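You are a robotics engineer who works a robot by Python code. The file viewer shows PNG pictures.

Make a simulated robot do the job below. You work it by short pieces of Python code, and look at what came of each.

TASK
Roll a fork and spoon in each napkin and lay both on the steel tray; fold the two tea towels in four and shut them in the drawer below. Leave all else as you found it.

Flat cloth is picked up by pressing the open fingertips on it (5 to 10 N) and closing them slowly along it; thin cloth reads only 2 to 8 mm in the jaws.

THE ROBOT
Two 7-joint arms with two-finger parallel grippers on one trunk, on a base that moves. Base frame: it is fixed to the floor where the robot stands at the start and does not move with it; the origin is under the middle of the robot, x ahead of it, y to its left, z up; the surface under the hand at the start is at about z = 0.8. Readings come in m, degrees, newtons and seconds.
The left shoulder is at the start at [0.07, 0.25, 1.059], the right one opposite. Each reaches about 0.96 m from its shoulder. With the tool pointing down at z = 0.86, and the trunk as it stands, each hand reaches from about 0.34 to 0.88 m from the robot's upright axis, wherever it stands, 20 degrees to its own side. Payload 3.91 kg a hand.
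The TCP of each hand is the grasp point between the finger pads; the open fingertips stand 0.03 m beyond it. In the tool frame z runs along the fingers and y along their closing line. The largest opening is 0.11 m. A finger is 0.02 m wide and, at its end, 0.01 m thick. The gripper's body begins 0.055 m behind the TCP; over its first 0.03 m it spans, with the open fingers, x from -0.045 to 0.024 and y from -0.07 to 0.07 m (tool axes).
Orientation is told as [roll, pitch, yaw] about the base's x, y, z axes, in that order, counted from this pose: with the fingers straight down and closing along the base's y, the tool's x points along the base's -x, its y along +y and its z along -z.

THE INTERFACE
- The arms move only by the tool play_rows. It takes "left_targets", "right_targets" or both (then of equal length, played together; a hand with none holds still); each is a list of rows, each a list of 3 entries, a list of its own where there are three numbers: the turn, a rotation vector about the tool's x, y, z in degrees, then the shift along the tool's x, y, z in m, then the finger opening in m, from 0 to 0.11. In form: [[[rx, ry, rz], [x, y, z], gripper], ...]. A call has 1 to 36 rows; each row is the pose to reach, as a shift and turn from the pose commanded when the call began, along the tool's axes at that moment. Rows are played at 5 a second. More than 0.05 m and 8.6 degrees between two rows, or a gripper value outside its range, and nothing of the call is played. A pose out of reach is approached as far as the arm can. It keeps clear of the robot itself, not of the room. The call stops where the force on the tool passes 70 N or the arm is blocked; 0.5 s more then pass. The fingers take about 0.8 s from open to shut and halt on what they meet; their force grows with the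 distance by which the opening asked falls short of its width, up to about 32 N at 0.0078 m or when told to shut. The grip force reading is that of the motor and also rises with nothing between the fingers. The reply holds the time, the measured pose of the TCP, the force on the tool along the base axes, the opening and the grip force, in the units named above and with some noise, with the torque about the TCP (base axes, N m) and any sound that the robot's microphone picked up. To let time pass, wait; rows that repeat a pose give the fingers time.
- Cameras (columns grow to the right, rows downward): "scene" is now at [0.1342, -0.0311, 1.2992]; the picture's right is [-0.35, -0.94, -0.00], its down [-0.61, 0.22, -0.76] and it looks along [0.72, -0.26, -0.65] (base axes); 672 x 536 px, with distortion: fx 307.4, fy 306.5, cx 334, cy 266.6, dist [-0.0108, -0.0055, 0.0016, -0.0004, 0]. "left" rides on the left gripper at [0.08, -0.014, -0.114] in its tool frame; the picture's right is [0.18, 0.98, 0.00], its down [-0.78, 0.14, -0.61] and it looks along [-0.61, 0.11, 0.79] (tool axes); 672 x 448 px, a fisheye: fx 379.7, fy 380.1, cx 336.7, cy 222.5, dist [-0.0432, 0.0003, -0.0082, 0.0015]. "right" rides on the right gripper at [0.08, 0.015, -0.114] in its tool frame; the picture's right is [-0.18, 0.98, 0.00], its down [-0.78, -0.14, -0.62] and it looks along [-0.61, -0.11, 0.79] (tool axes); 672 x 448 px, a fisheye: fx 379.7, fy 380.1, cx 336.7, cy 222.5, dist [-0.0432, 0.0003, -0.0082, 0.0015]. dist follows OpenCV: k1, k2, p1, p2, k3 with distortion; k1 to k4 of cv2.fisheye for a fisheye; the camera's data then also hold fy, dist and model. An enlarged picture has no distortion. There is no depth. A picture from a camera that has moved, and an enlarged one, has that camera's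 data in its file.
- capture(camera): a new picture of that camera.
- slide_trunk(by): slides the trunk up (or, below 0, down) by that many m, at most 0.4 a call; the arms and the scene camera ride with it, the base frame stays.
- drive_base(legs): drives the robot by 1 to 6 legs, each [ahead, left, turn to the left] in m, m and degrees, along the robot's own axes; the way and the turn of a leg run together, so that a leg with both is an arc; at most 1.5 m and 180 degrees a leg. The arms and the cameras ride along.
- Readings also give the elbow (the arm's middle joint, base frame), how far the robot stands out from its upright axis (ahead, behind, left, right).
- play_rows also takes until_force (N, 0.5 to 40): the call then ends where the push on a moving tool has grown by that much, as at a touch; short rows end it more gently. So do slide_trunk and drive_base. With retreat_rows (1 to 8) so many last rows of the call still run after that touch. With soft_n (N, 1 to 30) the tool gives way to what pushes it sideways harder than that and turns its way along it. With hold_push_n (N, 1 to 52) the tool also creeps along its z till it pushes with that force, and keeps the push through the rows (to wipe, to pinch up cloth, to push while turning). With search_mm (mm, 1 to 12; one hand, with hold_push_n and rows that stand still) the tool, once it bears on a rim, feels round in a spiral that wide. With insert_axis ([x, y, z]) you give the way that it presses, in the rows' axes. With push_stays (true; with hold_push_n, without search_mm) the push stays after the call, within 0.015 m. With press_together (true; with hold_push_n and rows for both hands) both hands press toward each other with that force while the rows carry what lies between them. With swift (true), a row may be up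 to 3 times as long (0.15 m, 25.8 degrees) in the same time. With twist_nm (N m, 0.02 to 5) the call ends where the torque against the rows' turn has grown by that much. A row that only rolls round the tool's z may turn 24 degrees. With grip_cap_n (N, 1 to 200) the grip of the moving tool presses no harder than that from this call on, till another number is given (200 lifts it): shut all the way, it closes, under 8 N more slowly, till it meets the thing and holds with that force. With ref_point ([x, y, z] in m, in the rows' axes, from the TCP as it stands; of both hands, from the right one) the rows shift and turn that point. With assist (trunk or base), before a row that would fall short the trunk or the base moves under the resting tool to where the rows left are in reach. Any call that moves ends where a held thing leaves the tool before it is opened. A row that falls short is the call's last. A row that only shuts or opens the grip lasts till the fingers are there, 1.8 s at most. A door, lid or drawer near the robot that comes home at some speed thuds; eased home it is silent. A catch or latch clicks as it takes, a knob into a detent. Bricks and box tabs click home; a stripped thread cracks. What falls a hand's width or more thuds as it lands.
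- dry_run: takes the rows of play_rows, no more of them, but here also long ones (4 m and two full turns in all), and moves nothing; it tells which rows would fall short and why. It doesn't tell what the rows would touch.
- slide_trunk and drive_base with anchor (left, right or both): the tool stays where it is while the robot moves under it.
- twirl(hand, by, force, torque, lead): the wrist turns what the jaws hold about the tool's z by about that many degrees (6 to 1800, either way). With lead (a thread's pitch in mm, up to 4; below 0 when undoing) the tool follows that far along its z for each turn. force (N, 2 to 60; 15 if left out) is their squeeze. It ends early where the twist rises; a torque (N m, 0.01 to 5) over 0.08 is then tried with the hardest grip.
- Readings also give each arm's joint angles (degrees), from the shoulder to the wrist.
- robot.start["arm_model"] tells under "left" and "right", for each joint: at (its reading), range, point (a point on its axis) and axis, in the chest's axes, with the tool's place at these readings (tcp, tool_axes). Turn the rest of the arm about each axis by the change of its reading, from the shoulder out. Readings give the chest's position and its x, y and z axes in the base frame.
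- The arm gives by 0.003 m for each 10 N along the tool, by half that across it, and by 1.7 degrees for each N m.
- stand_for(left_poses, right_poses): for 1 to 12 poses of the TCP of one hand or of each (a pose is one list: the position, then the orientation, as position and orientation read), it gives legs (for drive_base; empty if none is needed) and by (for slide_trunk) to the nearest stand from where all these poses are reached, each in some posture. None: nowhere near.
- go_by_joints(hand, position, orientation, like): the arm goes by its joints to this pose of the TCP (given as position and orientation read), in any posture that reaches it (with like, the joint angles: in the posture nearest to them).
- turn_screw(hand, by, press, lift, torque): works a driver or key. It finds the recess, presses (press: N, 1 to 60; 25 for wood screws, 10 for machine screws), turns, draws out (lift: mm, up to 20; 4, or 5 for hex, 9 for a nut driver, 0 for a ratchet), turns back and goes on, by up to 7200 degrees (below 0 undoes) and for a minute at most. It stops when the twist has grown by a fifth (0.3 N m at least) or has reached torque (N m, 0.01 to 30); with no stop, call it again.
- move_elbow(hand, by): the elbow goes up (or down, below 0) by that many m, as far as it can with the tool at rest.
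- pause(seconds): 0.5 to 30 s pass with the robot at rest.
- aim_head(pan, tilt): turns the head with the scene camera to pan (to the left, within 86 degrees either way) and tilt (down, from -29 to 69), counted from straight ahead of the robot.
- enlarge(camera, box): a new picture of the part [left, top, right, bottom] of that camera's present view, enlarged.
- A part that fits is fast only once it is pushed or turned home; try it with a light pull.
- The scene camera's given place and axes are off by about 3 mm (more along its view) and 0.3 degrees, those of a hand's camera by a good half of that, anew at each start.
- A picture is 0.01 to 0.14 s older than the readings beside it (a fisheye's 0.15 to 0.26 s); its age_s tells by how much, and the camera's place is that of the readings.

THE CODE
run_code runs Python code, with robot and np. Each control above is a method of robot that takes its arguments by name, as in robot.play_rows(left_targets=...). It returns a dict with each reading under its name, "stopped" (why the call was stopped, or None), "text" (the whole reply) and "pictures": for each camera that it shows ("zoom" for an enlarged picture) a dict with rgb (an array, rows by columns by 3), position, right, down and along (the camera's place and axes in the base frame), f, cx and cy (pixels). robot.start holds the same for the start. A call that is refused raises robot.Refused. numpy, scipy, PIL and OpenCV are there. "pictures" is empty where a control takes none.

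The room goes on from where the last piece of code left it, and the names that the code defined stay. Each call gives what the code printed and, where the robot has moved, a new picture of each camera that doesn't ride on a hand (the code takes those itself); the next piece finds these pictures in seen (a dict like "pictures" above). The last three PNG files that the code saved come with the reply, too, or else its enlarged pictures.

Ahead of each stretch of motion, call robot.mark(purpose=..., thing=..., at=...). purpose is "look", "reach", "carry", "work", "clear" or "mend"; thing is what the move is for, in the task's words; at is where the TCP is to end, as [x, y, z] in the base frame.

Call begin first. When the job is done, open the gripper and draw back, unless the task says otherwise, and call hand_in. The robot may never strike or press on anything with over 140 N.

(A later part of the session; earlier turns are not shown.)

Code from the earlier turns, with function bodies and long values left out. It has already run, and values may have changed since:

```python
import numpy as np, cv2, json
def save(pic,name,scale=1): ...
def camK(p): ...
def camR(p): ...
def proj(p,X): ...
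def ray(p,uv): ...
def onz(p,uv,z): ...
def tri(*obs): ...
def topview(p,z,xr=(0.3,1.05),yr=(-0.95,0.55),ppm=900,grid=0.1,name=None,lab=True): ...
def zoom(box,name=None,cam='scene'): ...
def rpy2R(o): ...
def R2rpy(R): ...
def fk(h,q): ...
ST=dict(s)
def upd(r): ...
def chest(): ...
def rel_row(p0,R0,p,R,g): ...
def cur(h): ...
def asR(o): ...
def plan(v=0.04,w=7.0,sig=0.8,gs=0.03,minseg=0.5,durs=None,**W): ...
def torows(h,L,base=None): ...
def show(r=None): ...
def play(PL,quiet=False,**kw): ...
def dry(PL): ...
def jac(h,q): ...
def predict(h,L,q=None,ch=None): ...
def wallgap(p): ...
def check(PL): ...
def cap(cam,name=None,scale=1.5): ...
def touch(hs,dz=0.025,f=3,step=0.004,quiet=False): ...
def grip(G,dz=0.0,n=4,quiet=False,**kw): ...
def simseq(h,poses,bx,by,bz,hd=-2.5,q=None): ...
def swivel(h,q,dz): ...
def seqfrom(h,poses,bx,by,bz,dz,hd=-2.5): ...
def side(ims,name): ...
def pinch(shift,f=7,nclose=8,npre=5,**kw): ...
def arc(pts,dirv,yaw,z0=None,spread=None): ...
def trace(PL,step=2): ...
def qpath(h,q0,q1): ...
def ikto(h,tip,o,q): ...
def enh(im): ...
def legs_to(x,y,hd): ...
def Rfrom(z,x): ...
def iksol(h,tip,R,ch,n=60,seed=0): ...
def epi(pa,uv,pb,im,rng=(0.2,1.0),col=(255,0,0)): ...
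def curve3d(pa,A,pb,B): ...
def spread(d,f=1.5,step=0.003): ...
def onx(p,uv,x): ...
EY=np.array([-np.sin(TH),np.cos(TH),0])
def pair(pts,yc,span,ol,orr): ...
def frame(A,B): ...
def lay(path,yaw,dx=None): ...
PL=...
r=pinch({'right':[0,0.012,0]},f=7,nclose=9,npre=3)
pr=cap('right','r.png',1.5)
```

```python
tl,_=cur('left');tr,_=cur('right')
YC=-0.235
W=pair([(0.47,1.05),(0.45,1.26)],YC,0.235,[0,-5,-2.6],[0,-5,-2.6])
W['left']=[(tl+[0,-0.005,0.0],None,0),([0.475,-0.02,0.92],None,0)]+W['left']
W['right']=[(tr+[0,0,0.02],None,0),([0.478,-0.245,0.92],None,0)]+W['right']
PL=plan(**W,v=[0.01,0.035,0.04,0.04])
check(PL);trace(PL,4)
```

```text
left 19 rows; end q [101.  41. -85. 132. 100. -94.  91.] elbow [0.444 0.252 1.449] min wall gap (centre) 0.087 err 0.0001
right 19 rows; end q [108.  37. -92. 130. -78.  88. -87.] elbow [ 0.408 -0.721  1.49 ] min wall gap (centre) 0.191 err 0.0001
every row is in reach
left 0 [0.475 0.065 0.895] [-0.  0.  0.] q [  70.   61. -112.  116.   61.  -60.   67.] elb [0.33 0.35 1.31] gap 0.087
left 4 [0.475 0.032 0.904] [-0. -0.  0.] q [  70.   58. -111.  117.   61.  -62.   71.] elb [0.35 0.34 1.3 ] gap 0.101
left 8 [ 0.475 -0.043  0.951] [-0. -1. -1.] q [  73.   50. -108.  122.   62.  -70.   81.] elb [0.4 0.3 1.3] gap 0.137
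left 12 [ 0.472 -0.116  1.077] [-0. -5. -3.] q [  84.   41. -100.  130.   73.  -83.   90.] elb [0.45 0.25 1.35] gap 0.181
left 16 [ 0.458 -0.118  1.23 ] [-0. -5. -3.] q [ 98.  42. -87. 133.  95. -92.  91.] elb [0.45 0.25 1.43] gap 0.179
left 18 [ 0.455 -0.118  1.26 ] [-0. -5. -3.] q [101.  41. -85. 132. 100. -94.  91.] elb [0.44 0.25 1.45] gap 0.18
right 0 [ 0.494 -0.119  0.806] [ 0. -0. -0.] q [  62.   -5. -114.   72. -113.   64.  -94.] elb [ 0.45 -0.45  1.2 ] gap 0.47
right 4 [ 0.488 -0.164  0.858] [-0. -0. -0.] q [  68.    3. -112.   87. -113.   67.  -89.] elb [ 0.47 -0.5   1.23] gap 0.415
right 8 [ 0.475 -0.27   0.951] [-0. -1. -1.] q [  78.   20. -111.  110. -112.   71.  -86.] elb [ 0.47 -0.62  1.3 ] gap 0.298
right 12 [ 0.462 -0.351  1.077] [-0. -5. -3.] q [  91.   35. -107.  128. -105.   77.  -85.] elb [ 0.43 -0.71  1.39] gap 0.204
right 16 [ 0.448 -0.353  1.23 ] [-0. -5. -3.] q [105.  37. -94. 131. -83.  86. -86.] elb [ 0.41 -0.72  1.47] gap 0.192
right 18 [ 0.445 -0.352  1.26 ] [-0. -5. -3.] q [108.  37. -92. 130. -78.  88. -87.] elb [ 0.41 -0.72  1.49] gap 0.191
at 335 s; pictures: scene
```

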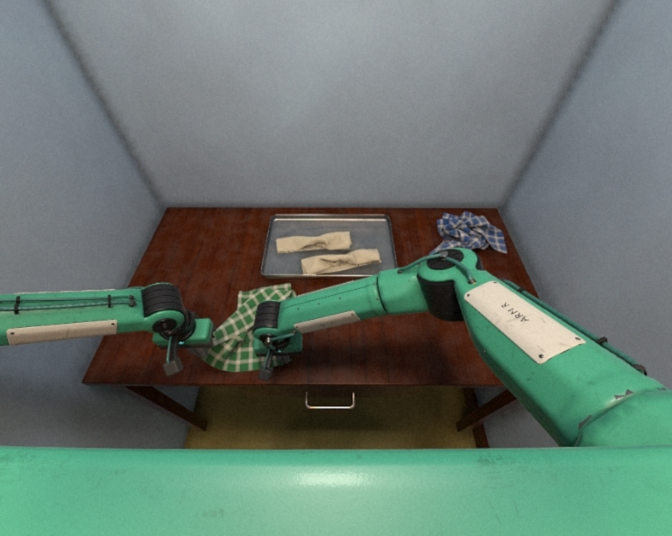

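```python
robot.mark(purpose='mend',thing='green tea towel',at=[0.445,-0.352,1.38])
r=play(PL,quiet=True);print(r['stopped'])
r=upd(robot.slide_trunk(by=0.09));show(r)
ps=cap('scene','s.png',1.5);pl=cap('left');pr=cap('right')
side([pl['rgb'],pr['rgb']],'h.png')
```

```text
None
stopped: None | t 341.9
left tip [ 0.4556 -0.1173  1.3488] rpy [-0.1, -5.0, -2.8] F [0.1, 0.1, 0.6] open 0.0026 gf 31.8 
    q [101.9, 42.3, -84.7, 133.0, 100.3, -93.6, 91.2] elbow [0.4391, 0.2528, 1.5409]
right tip [ 0.4462 -0.352   1.3468] rpy [0.1, -4.9, -2.5] F [-0.6, -0.4, -0.5] open 0.0026 gf 31.7 
    q [108.1, 36.4, -91.8, 130.7, -78.2, 87.6, -86.3] elbow [0.409, -0.7221, 1.5789]
base [0.0454, -0.2325, -2.5] chest [0.0493, -0.233, 1.4757] out [0.47, 0.29, 0.58, 0.54]
at 344 s; pictures: scene, s.png, h.png
```

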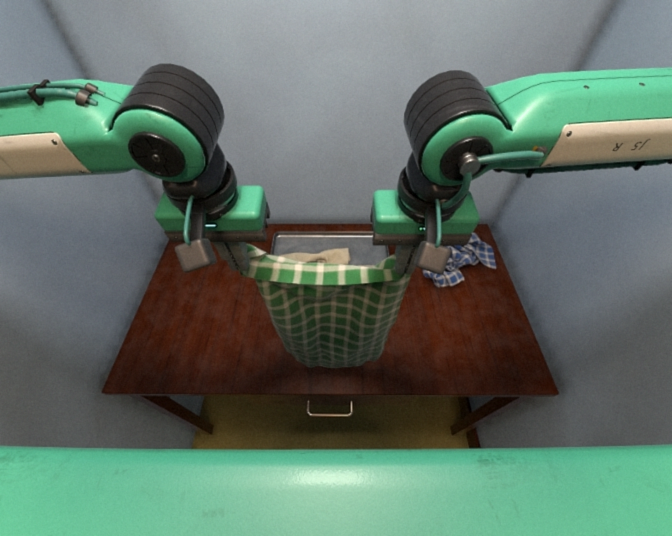

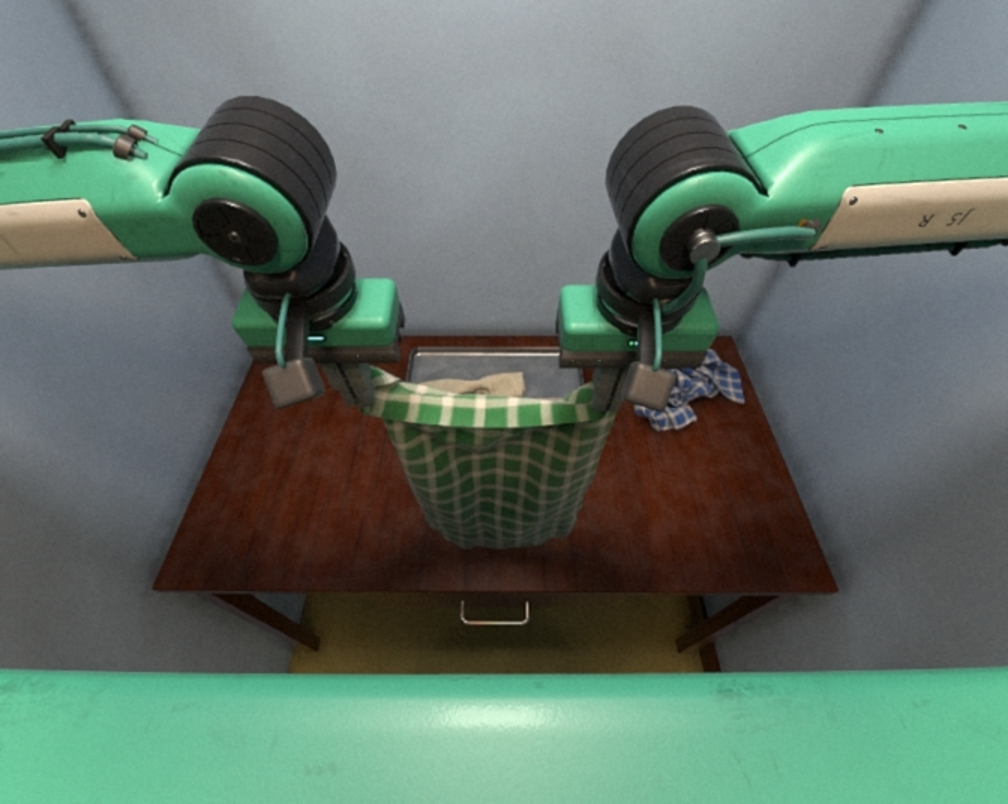

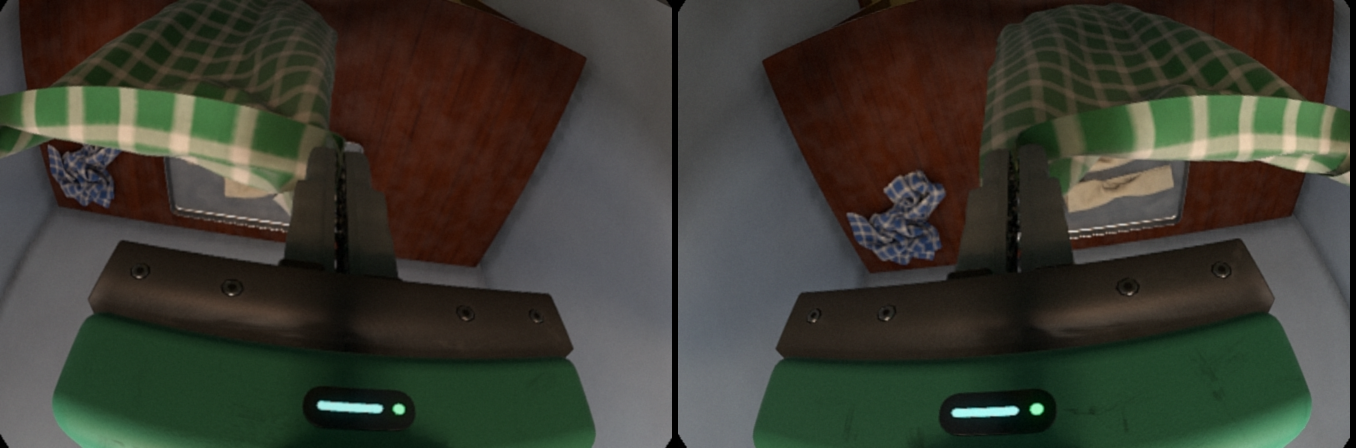

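```python
z=zoom([230,225,430,385],'z.png')
zl=zoom([40,0,380,230],'zl.png','left')
zr=zoom([290,0,630,230],'zr.png','right')
```

```text
at 344 s; pictures: z.png, zl.png, zr.png
```

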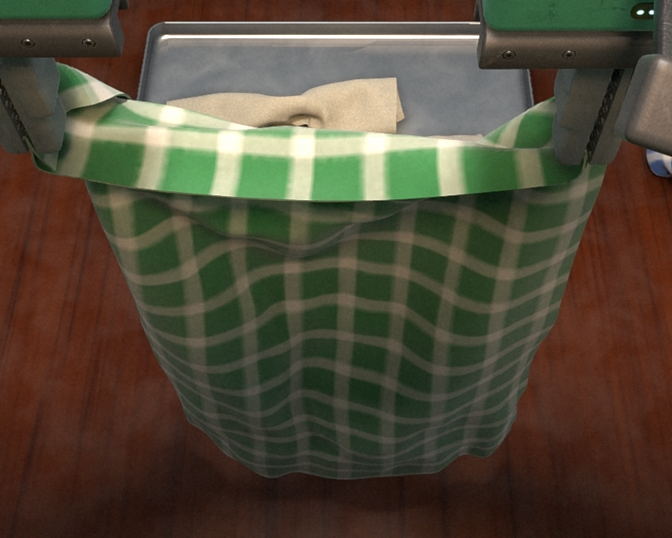

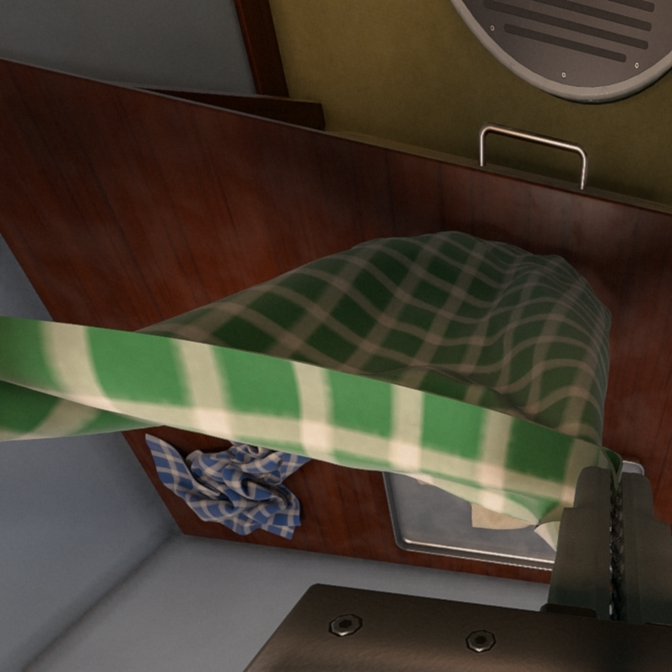

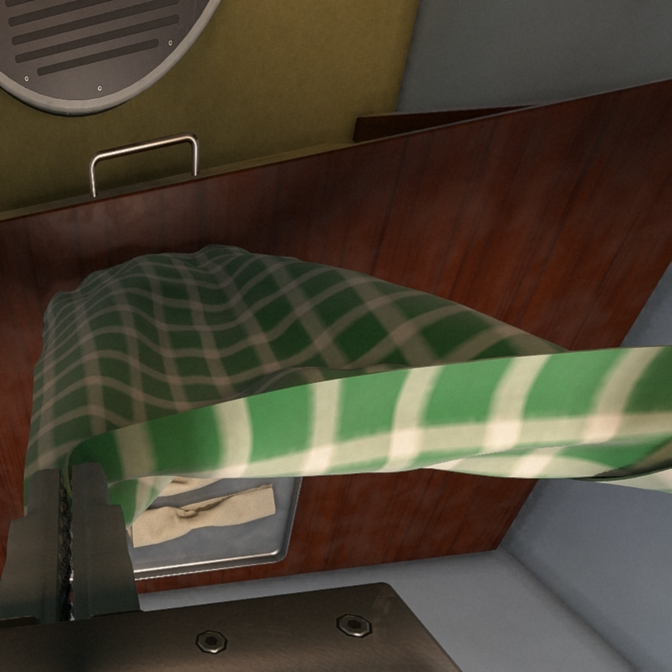

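```python
for uv in((188,420),(250,470),(275,477),(340,478),(445,474),(490,457),(515,410)):
    print(uv,[np.round(onz(z,uv,zz),3)[:2] for zz in(0.80,0.83,0.86)])
for P,uv in((zl,(455,231)),(zl,(545,255)),(zl,(375,240)),(zr,(222,245)),(zr,(140,257)),(zr,(50,297))):
    print(uv,[np.round(onz(P,uv,zz),3)[:2] for zz in(0.80,0.83,0.86)])
zb=zoom([280,300,390,375],'z2.png')
print(z['position'],zl['position'],zr['position'])
```

```text
(188, 420) [array([ 0.553, -0.11 ]), array([ 0.541, -0.114]), array([ 0.528, -0.119])]
(250, 470) [array([ 0.504, -0.167]), array([ 0.493, -0.169]), array([ 0.482, -0.172])]
(275, 477) [array([ 0.497, -0.189]), array([ 0.486, -0.191]), array([ 0.476, -0.192])]
(340, 478) [array([ 0.493, -0.246]), array([ 0.483, -0.246]), array([ 0.472, -0.246])]
(445, 474) [array([ 0.493, -0.339]), array([ 0.482, -0.336]), array([ 0.471, -0.333])]
(490, 457) [array([ 0.506, -0.381]), array([ 0.495, -0.376]), array([ 0.484, -0.371])]
(515, 410) [array([ 0.549, -0.41 ]), array([ 0.536, -0.404]), array([ 0.524, -0.398])]
(455, 231) [array([ 0.476, -0.32 ]), array([ 0.471, -0.312]), array([ 0.466, -0.303])]
(545, 255) [array([ 0.486, -0.209]), array([ 0.481, -0.205]), array([ 0.476, -0.201])]
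(375, 240) [array([ 0.499, -0.421]), array([ 0.493, -0.408]), array([ 0.487, -0.395])]
(222, 245) [array([ 0.501, -0.157]), array([ 0.495, -0.165]), array([ 0.489, -0.173])]
(140, 257) [array([ 0.491, -0.258]), array([ 0.485, -0.261]), array([ 0.479, -0.265])]
(50, 297) [array([ 0.51 , -0.379]), array([ 0.503, -0.377]), array([ 0.496, -0.375])]
[ 0.1749 -0.239   1.6997] [ 0.3639 -0.127   1.4862] [ 0.3554 -0.3339  1.4831]
at 344 s; pictures: z2.png
```

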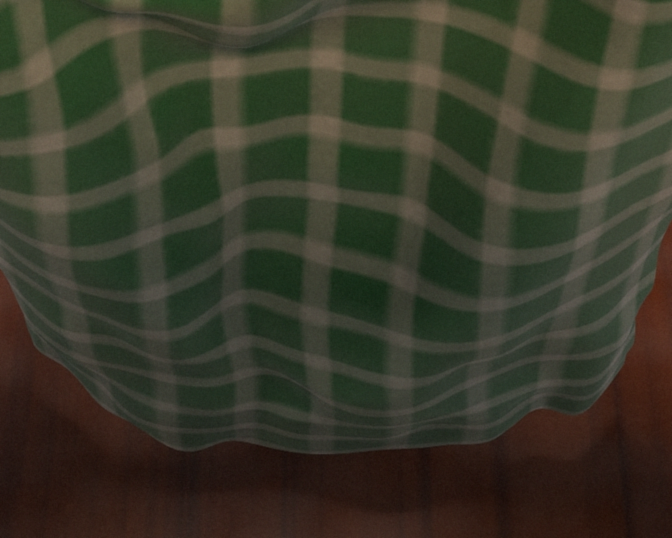

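```python
robot.mark(purpose='work',thing='green tea towel',at=[0.345,-0.35,1.38])
r=upd(robot.drive_base(legs=legs_to(-0.06,-0.228,-2.5)));show(r)
OL=[0,-5,32];OR=[0,-5,-37]
W=pair([(0.325,1.32),(0.33,1.265),(0.42,1.255),(0.52,1.24)],YC,0.25,OL,OR)
PL=plan(**W,v=0.025,w=8)
check(PL)
```

```text
stopped: None | t 345.5
left tip [ 0.3494 -0.1124  1.3495] rpy [-0.2, -5.0, -2.8] F [-0.4, -0.1, 0.3] open 0.0026 gf 32.2 
    q [101.8, 42.3, -84.8, 132.9, 100.3, -93.6, 91.0] elbow [0.3341, 0.258, 1.5409]
right tip [ 0.3399 -0.3473  1.3477] rpy [0.1, -4.9, -2.5] F [-0.7, -0.3, 0.0] open 0.0026 gf 32.2 
    q [108.0, 36.5, -91.8, 130.6, -78.2, 87.6, -86.4] elbow [0.304, -0.7172, 1.5789]
base [-0.0649, -0.2294, -2.9] chest [-0.0581, -0.2281, 1.4757] out [0.47, 0.29, 0.58, 0.54]
left 17 rows; end q [ 93.  35. -96. 103.  86. -86. 103.] elbow [0.368 0.218 1.49 ] min wall gap (centre) 0.179 err 0.0001
right 17 rows; end q [  98.   30. -103.  102.  -90.   81.  -75.] elbow [ 0.34  -0.68   1.524] min wall gap (centre) 0.192 err 0.0001
every row is in reach
at 346 s; pictures: scene
```

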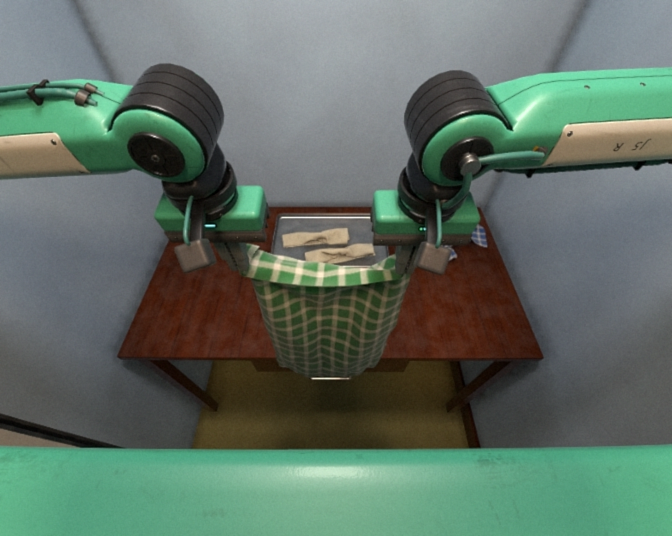

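```python
robot.mark(purpose='work',thing='green tea towel',at=[0.515,-0.363,1.27])
r=play(PL)
z=zoom([240,200,420,380],'z.png')
topview(z,0.801,(0.36,0.66),(-0.46,-0.02),1800,0.05,'t.png');
```

```text
stopped: None | t 350.3
left tip [ 0.5263 -0.1139  1.2396] rpy [-0.1, -4.9, 31.7] F [0.3, -1.0, 0.4] open 0.0026 gf 32.0 
    q [92.5, 35.7, -95.5, 104.5, 85.9, -86.5, 103.4] elbow [0.3668, 0.2201, 1.4899]
right tip [ 0.515  -0.3622  1.24  ] rpy [0.0, -4.9, -36.7] F [0.0, 1.2, -0.4] open 0.0026 gf 31.9 
    q [98.5, 30.3, -103.2, 102.6, -89.7, 81.0, -74.1] elbow [0.3401, -0.682, 1.526]
base [-0.0645, -0.2294, -2.9] chest [-0.0546, -0.2282, 1.4775] out [0.63, 0.29, 0.54, 0.51]
{"left joints allow a turn about the tool's z of": [270.0, -70.0], "right joints allow a turn about the tool's z of": [240.0, -90.0]}
at 351 s; pictures: scene, z.png, t.png
```

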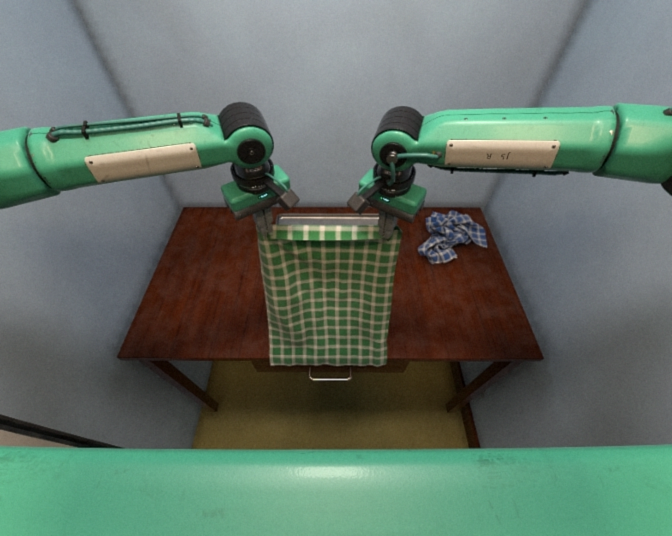

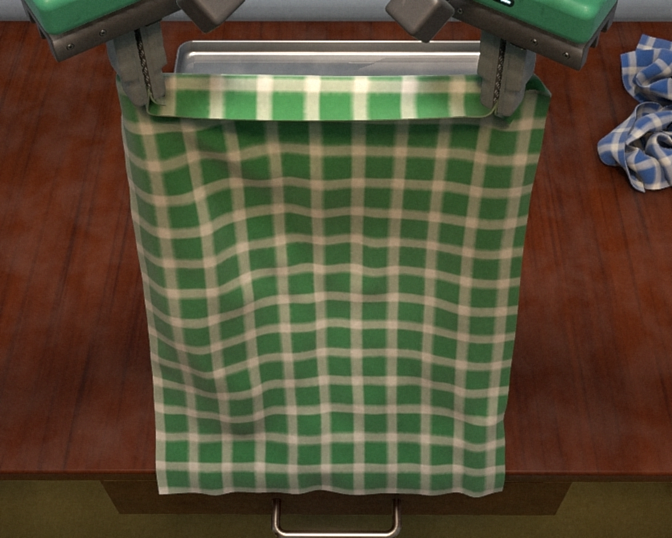

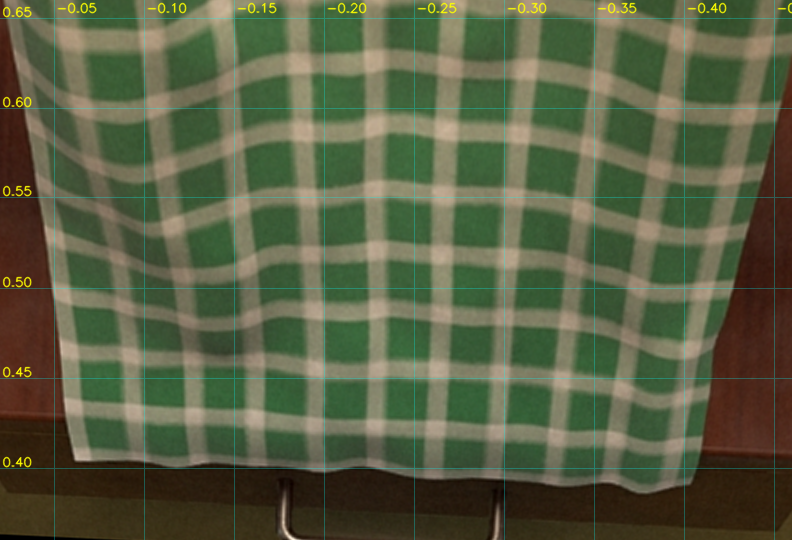

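```python
z2=zoom([350,205,420,275],'z2.png')
zr=zoom([200,0,520,230],'zr.png','right')
zl=zoom([150,0,470,230],'zl.png','left')
for v in(153,187,214,242,268,297,325,353,381,410,438,467,492):
    print(v,[np.round(onx(z,(325,v),x),3)[2] for x in(0.46,0.50,0.52,0.54)])
```

```text
153 [np.float64(1.247), np.float64(1.201), np.float64(1.177), np.float64(1.154)]
187 [np.float64(1.212), np.float64(1.161), np.float64(1.136), np.float64(1.111)]
214 [np.float64(1.181), np.float64(1.127), np.float64(1.101), np.float64(1.074)]
242 [np.float64(1.146), np.float64(1.089), np.float64(1.061), np.float64(1.032)]
268 [np.float64(1.112), np.float64(1.051), np.float64(1.02), np.float64(0.99)]
297 [np.float64(1.069), np.float64(1.004), np.float64(0.971), np.float64(0.939)]
325 [np.float64(1.024), np.float64(0.954), np.float64(0.92), np.float64(0.885)]
353 [np.float64(0.975), np.float64(0.9), np.float64(0.862), np.float64(0.825)]
381 [np.float64(0.92), np.float64(0.839), np.float64(0.799), np.float64(0.759)]
410 [np.float64(0.857), np.float64(0.77), np.float64(0.726), np.float64(0.683)]
438 [np.float64(0.788), np.float64(0.694), np.float64(0.647), np.float64(0.6)]
467 [np.float64(0.708), np.float64(0.606), np.float64(0.555), np.float64(0.503)]
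492 [np.float64(0.63), np.float64(0.519), np.float64(0.464), np.float64(0.409)]
at 351 s; pictures: z2.png, zr.png, zl.png
```

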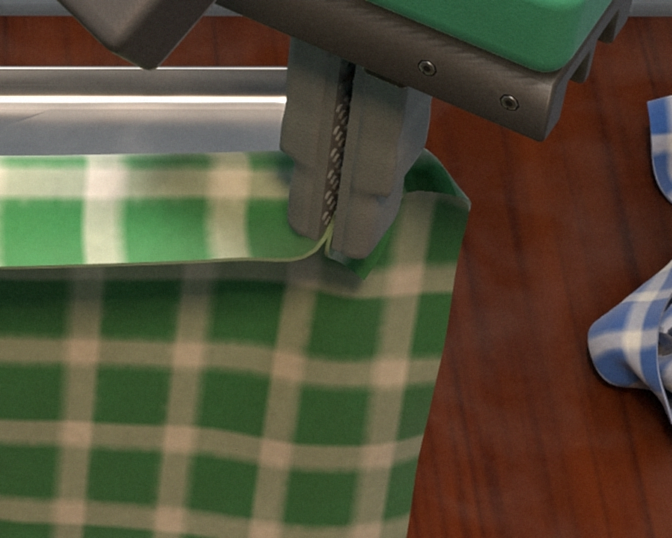

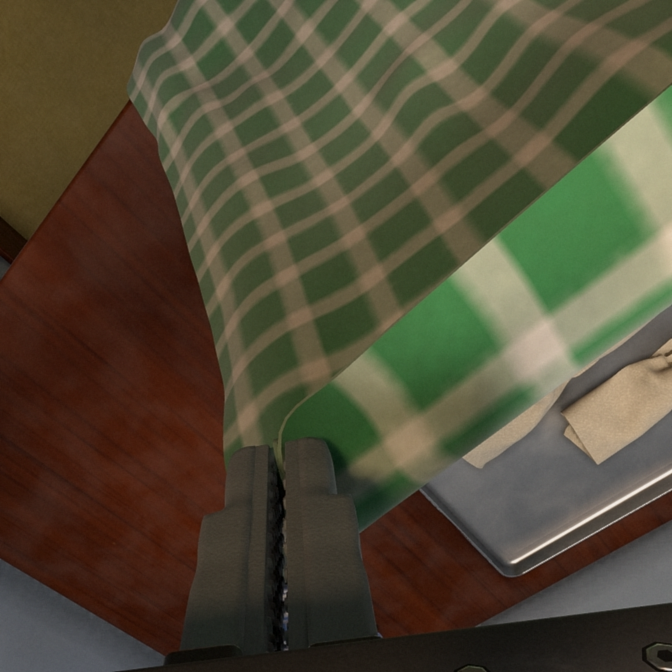

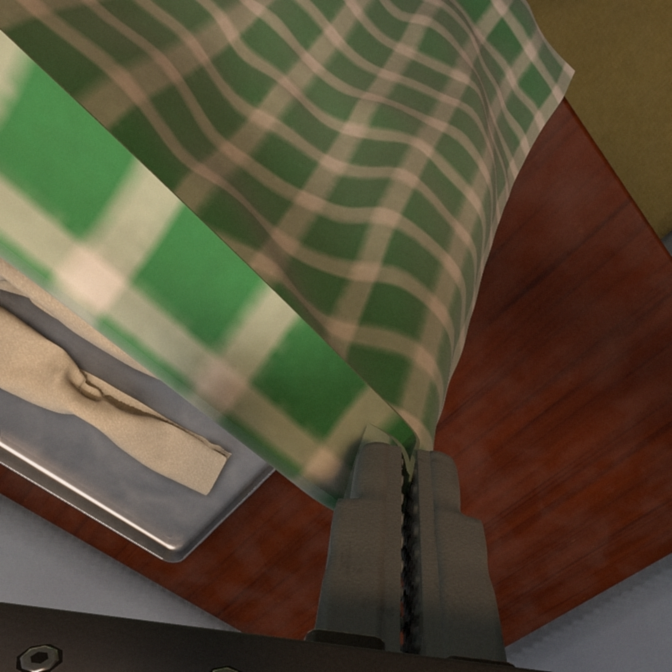

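```python
W=pair([(0.556,1.24),(0.63,1.165),(0.71,1.085)],YC,0.25,OL,OR)
PL=plan(**W,v=[0.015,0.025,0.025],w=8)
check(PL)
robot.mark(purpose='work',thing='green tea towel',at=[0.705,-0.372,1.115])
r=play(PL)
z=zoom([250,200,410,370],'z.png')
topview(z,0.801,(0.38,0.80),(-0.46,-0.02),1800,0.05,'t.png');
```

```text
left 14 rows; end q [ 79.  14. -98.  50.  83. -74.  73.] elbow [0.411 0.081 1.4  ] min wall gap (centre) 0.218 err 0.0001
right 14 rows; end q [  82.   10. -105.   48.  -90.   71. -106.] elbow [ 0.39  -0.549  1.415] min wall gap (centre) 0.23 err 0.0001
every row is in reach
stopped: None | t 354.5
left tip [ 0.7167 -0.1205  1.0858] rpy [0.3, -5.1, 32.0] F [-0.2, -2.5, 0.8] open 0.0026 gf 32.1 
    q [79.6, 15.1, -97.9, 52.0, 83.2, -74.0, 73.9] elbow [0.409, 0.0859, 1.4019]
right tip [ 0.7056 -0.3727  1.0854] rpy [-0.1, -4.8, -37.0] F [0.1, 2.2, -0.1] open 0.0026 gf 31.9 
    q [81.8, 10.7, -103.9, 49.2, -91.1, 71.6, -105.2] elbow [0.3859, -0.5551, 1.4152]
base [-0.0645, -0.2294, -2.9] chest [-0.0533, -0.2284, 1.4755] out [0.82, 0.29, 0.41, 0.39]
{"left joints allow a turn about the tool's z of": [240.0, -100.0], "right joints allow a turn about the tool's z of": [270.0, -60.0]}
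at 355 s; pictures: scene, z.png, t.png
```

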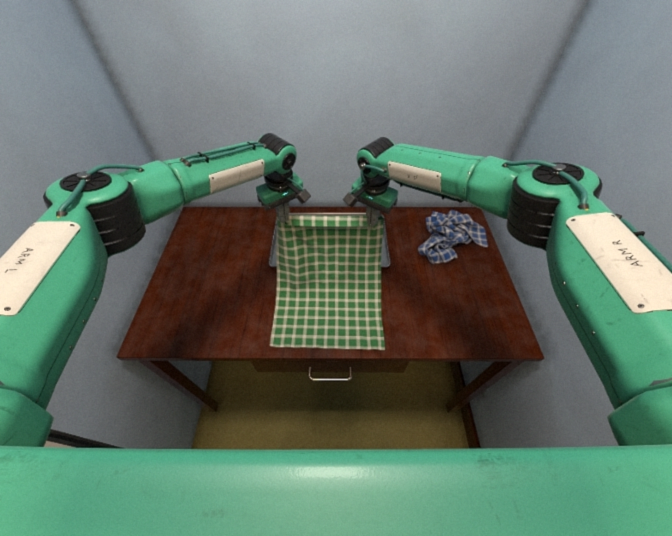

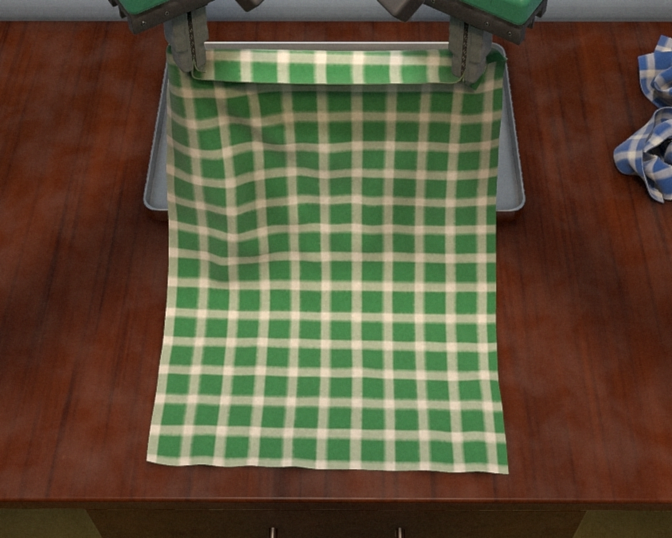

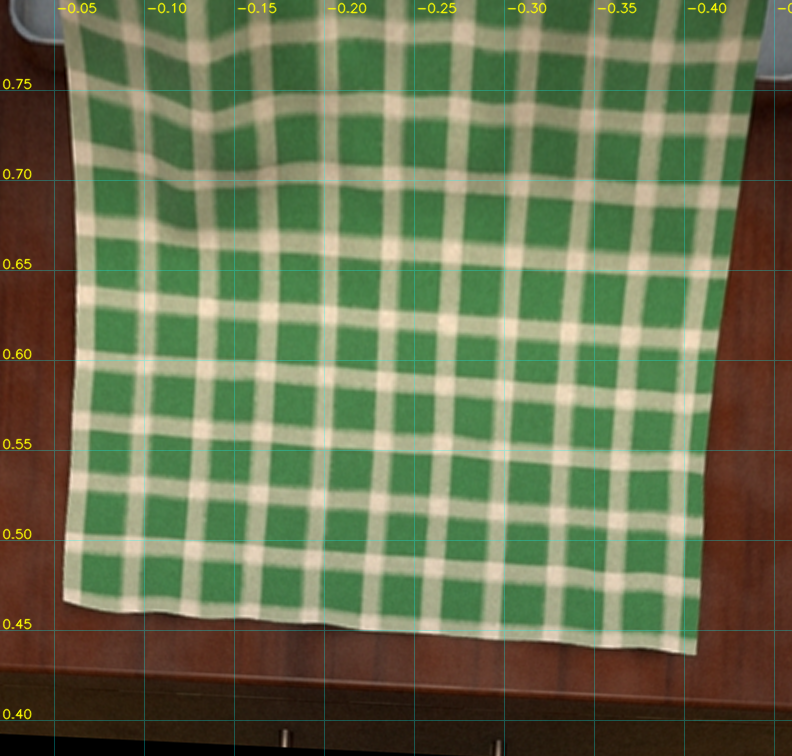

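```python
def pair2(pts,yc,span,skew=0.0):
    W={'left':[],'right':[]}
    for a in pts:
        c=np.array([a[0],yc-0.0454*(a[0]-0.45),a[1]]);sp=a[2];pt=a[3] if len(a)>3 else 0
        W['left'].append((c+EY*span/2+[skew,0,-0.002],[0,pt,-3+sp],0.0));W['right'].append((c-EY*span/2+[-skew+0.003,0,0.002],[0,pt,-3-sp],0.0))
    return W
W=pair2([(0.725,1.02,30,-8),(0.64,0.99,22,-5),(0.56,0.935,12,-3),(0.50,0.87,4,0),(0.470,0.822,0,0)],-0.229,0.247,0.004)
PL=plan(**W,v=[0.02,0.022,0.022,0.02,0.014],w=8)
check(PL)
robot.mark(purpose='work',thing='green tea towel',at=[0.464,-0.353,0.854])
r=play(PL)
z=zoom([250,240,410,370],'z.png')
pl=cap('left');pr=cap('right');side([pr['rgb'],pl['rgb']],'h.png')
topview(z,0.803,(0.38,0.80),(-0.46,-0.02),1800,0.05,'t.png');
```

```text
left 24 rows; end q [  59.   24. -111.   73.   67.  -52.   63.] elbow [0.347 0.147 1.275] min wall gap (centre) 0.281 err 0.0001
right 24 rows; end q [  63.   18. -118.   72. -110.   49. -111.] elbow [ 0.335 -0.599  1.289] min wall gap (centre) 0.299 err 0.0001
every row is in reach
stopped: None | t 360.3
left tip [ 0.48   -0.1073  0.8192] rpy [-0.3, 0.0, -2.4] F [0.3, 0.3, 0.7] open 0.0026 gf 32.0 
    q [59.1, 23.7, -111.6, 73.5, 66.9, -51.3, 63.9] elbow [0.344, 0.1471, 1.277]
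right tip [ 0.4643 -0.3531  0.822 ] rpy [0.0, -0.2, -3.3] F [-0.2, 0.4, -0.2] open 0.0026 gf 31.9 
    q [63.0, 17.3, -118.9, 72.6, -109.7, 49.0, -109.6] elbow [0.3331, -0.5988, 1.291]
base [-0.0645, -0.2294, -2.9] chest [-0.0549, -0.2279, 1.475] out [0.59, 0.29, 0.48, 0.44]
{"left joints allow a turn about the tool's z of": [240.0, -120.0], "right joints allow a turn about the tool's z of": [320.0, -60.0]}
at 360 s; pictures: scene, z.png, h.png, t.png
```

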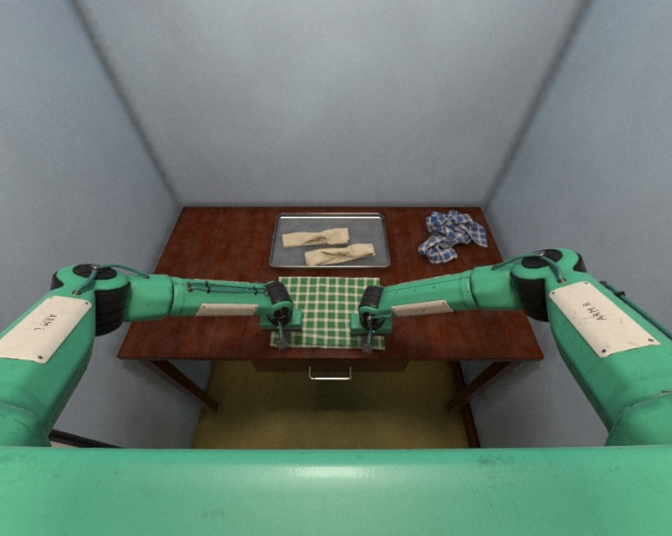

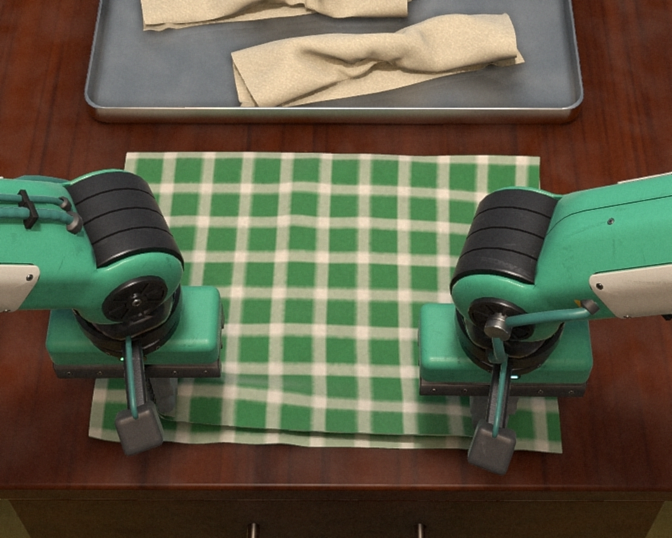

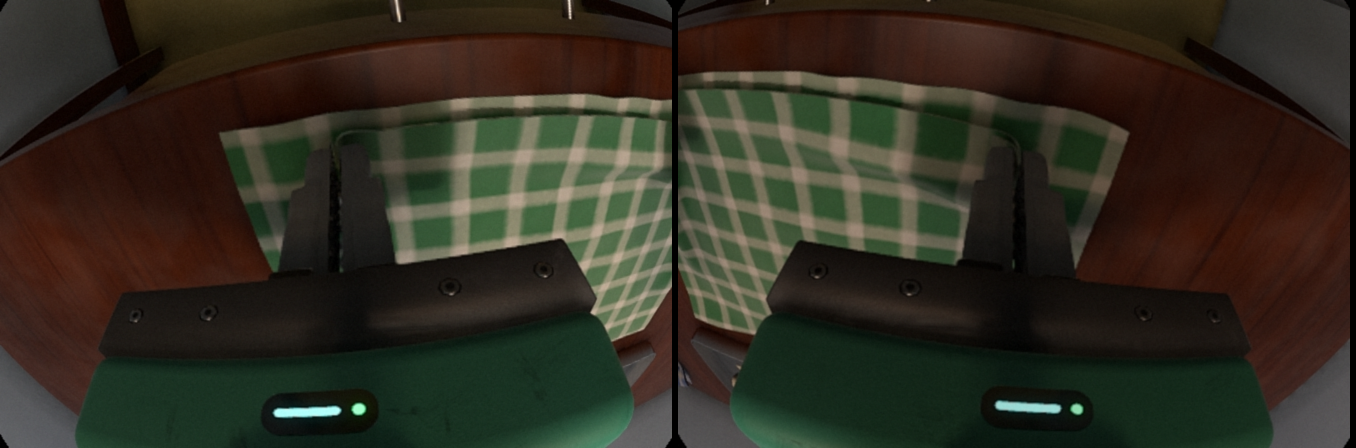

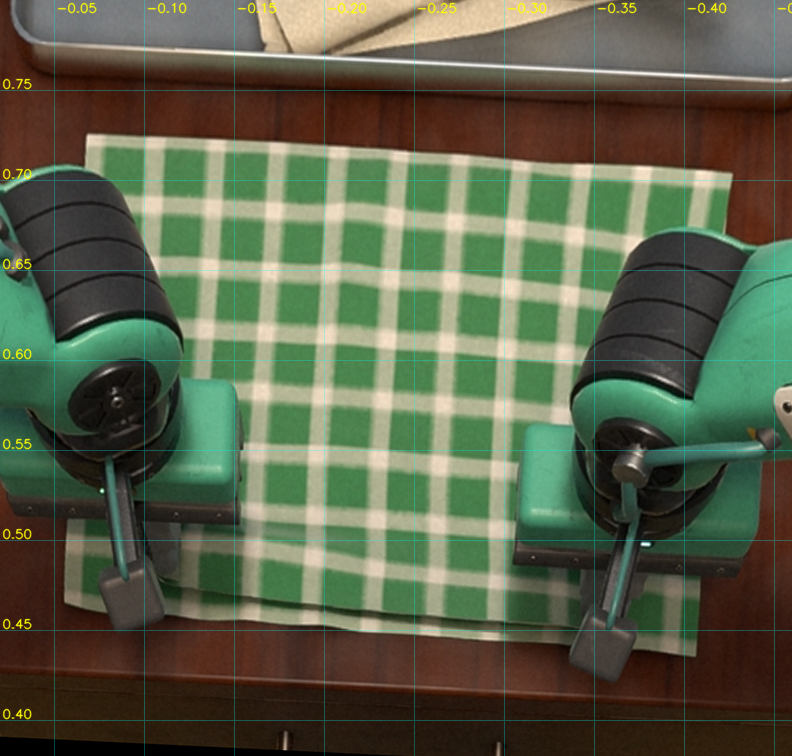

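```python
tl,_=cur('left');tr,_=cur('right')
robot.mark(purpose='clear',thing='green tea towel',at=[0.44,-0.48,0.98])
r=grip({'left':0.022,'right':0.022},n=3,quiet=True)
PL=plan(left=[(tl+[-0.002,0.06,-0.003],None,0.03),([0.44,0.03,0.95],None,0.05)],right=[(tr+[-0.004,-0.06,0.0],None,0.03),([0.44,-0.49,0.95],None,0.07)],v=[0.015,0.035])
check(PL)
r=play(PL)
z=zoom([250,255,410,385],'z.png')
topview(z,0.803,(0.38,0.80),(-0.46,-0.02),1800,0.05,'t.png');
```

```text
left 12 rows; end q [  71.   50. -113.  102.   66.  -57.   62.] elbow [0.291 0.301 1.377] min wall gap (centre) 0.138 err 0.0001
right 12 rows; end q [  77.   41. -121.   98. -109.   53. -113.] elbow [ 0.29  -0.744  1.396] min wall gap (centre) 0.164 err 0.0001
every row is in reach
stopped: None | t 373.8
left tip [0.44   0.0293 0.9506] rpy [-0.2, -0.3, -2.9] F [0.0, 0.1, 0.9] open 0.0506 gf 0.0 
    q [70.3, 50.1, -112.4, 102.6, 65.7, -57.2, 62.1] elbow [0.2859, 0.3011, 1.378]
right tip [ 0.4408 -0.4907  0.9503] rpy [0.1, -0.5, -3.4] F [-0.4, -0.3, -0.1] open 0.0694 gf 0.0 
    q [77.4, 41.3, -121.2, 98.8, -109.6, 53.1, -112.3] elbow [0.2881, -0.7462, 1.398]
base [-0.0645, -0.2294, -2.9] chest [-0.0552, -0.2283, 1.476] out [0.56, 0.29, 0.63, 0.59]
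{"left joints allow a turn about the tool's z of": [240.0, -120.0], "right joints allow a turn about the tool's z of": [300.0, -60.0]}
at 374 s; pictures: scene, z.png, t.png
```

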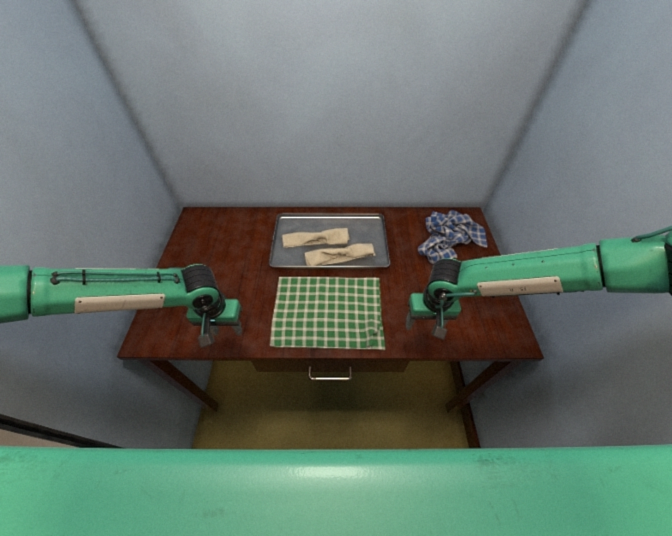

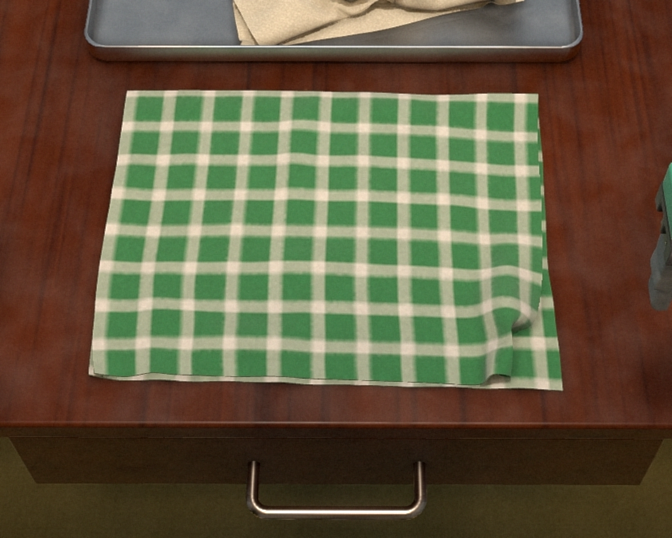

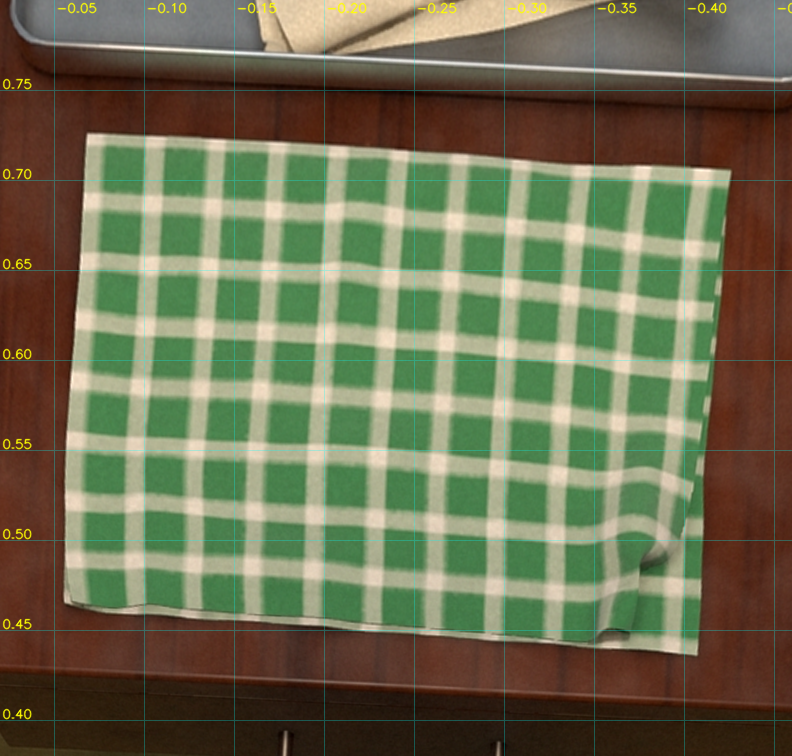

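```python
zq=zoom([0,340,200,470],'z2.png')
zh=zoom([245,345,415,395],'zd.png')
zl=zoom([0,0,336,120],'zl.png','left')
print(ST['stands out'])
```

```text
[0.56, 0.29, 0.63, 0.59]
at 374 s; pictures: z2.png, zd.png, zl.png
```

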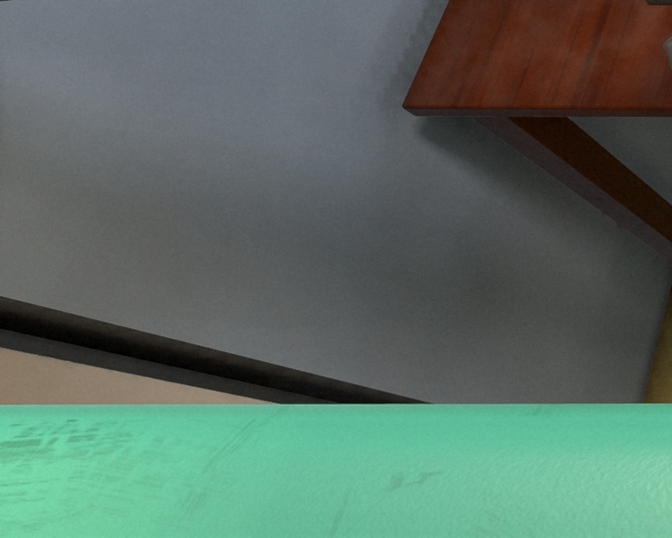

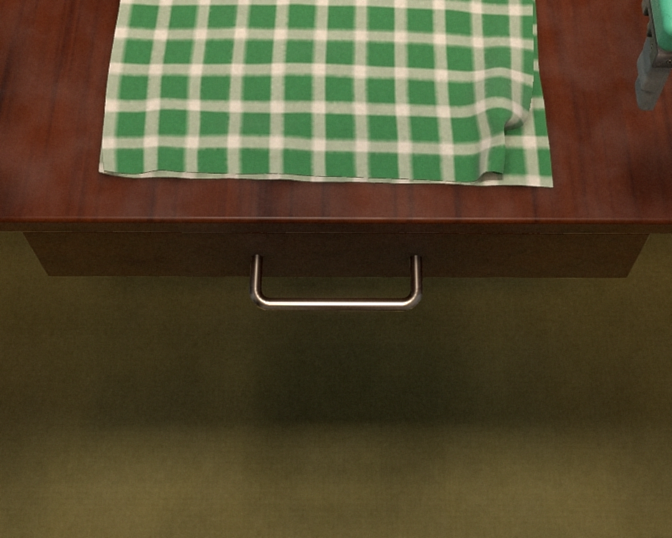

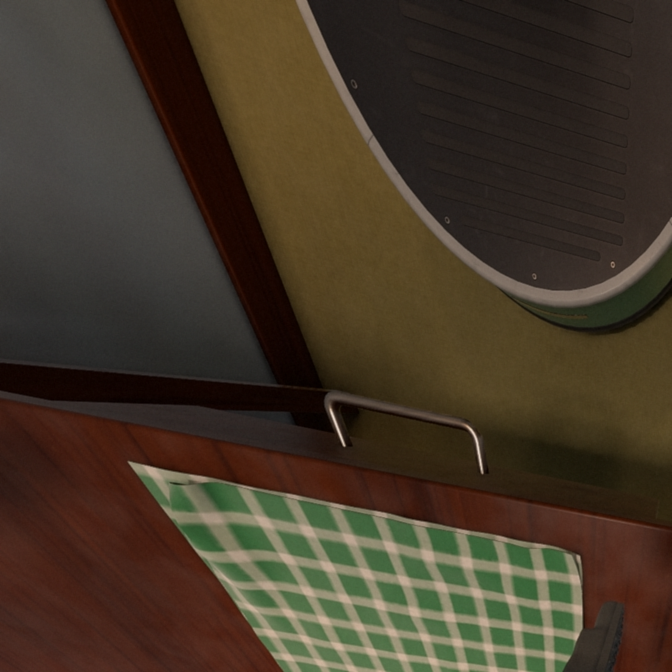

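```python
print('post L',tri((zh,(258,257)),(zl,(484,473))),'post R',tri((zh,(416,257)),(zl,(347,446))))
print('corner L',tri((zh,(257,301)),(zl,(475,427))),'corner R',tri((zh,(416,301)),(zl,(332,400))))
for uv in((25,233),(47,275),(648,235),(628,276),(336,218),(336,231)):
    print(uv,[onx(zh,uv,x).round(3) for x in(0.41,0.42,0.43)])
zr=zoom([336,0,672,120],'zr.png','right')
print('base rim',[onz(zl,(560,298),zz).round(3) for zz in(0.2,0.3,0.4)])
for uv in((500,0),(600,0),(672,0),(420,0)):
    print(uv,[onz(zl,uv,zz).round(3) for zz in(0.3,0.7)])
```

```text
post L (array([ 0.425 , -0.1738,  0.7077]), array([0.0011, 0.0011])) post R (array([ 0.4185, -0.3039,  0.7092]), array([0.0009, 0.0009]))
corner L (array([ 0.3873, -0.1726,  0.7105]), array([0.0022, 0.0022])) corner R (array([ 0.383 , -0.301 ,  0.7082]), array([0.001, 0.001]))
(25, 233) [array([ 0.41 , -0.01 ,  0.825]), array([ 0.42 , -0.003,  0.8  ]), array([0.43 , 0.003, 0.774])]
(47, 275) [array([ 0.41 , -0.008,  0.735]), array([ 0.42 , -0.002,  0.706]), array([0.43 , 0.005, 0.678])]
(648, 235) [array([ 0.41 , -0.485,  0.761]), array([ 0.42 , -0.492,  0.733]), array([ 0.43 , -0.5  ,  0.705])]
(628, 276) [array([ 0.41 , -0.486,  0.665]), array([ 0.42 , -0.494,  0.635]), array([ 0.43 , -0.501,  0.604])]
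(336, 218) [array([ 0.41 , -0.239,  0.826]), array([ 0.42 , -0.239,  0.801]), array([ 0.43 , -0.239,  0.775])]
(336, 231) [array([ 0.41 , -0.239,  0.8  ]), array([ 0.42 , -0.239,  0.774]), array([ 0.43 , -0.239,  0.747])]
base rim [array([ 0.201, -0.218,  0.2  ]), array([ 0.218, -0.192,  0.3  ]), array([ 0.236, -0.165,  0.4  ])]
(500, 0) [array([-0.012, -0.242,  0.3  ]), array([ 0.175, -0.11 ,  0.7  ])]
(600, 0) [array([-0.027, -0.122,  0.3  ]), array([ 0.168, -0.051,  0.7  ])]
(672, 0) [array([-0.038, -0.037,  0.3  ]), array([ 0.162, -0.008,  0.7  ])]
(420, 0) [array([-0.   , -0.337,  0.3  ]), array([ 0.181, -0.158,  0.7  ])]
at 374 s; pictures: zr.png
```

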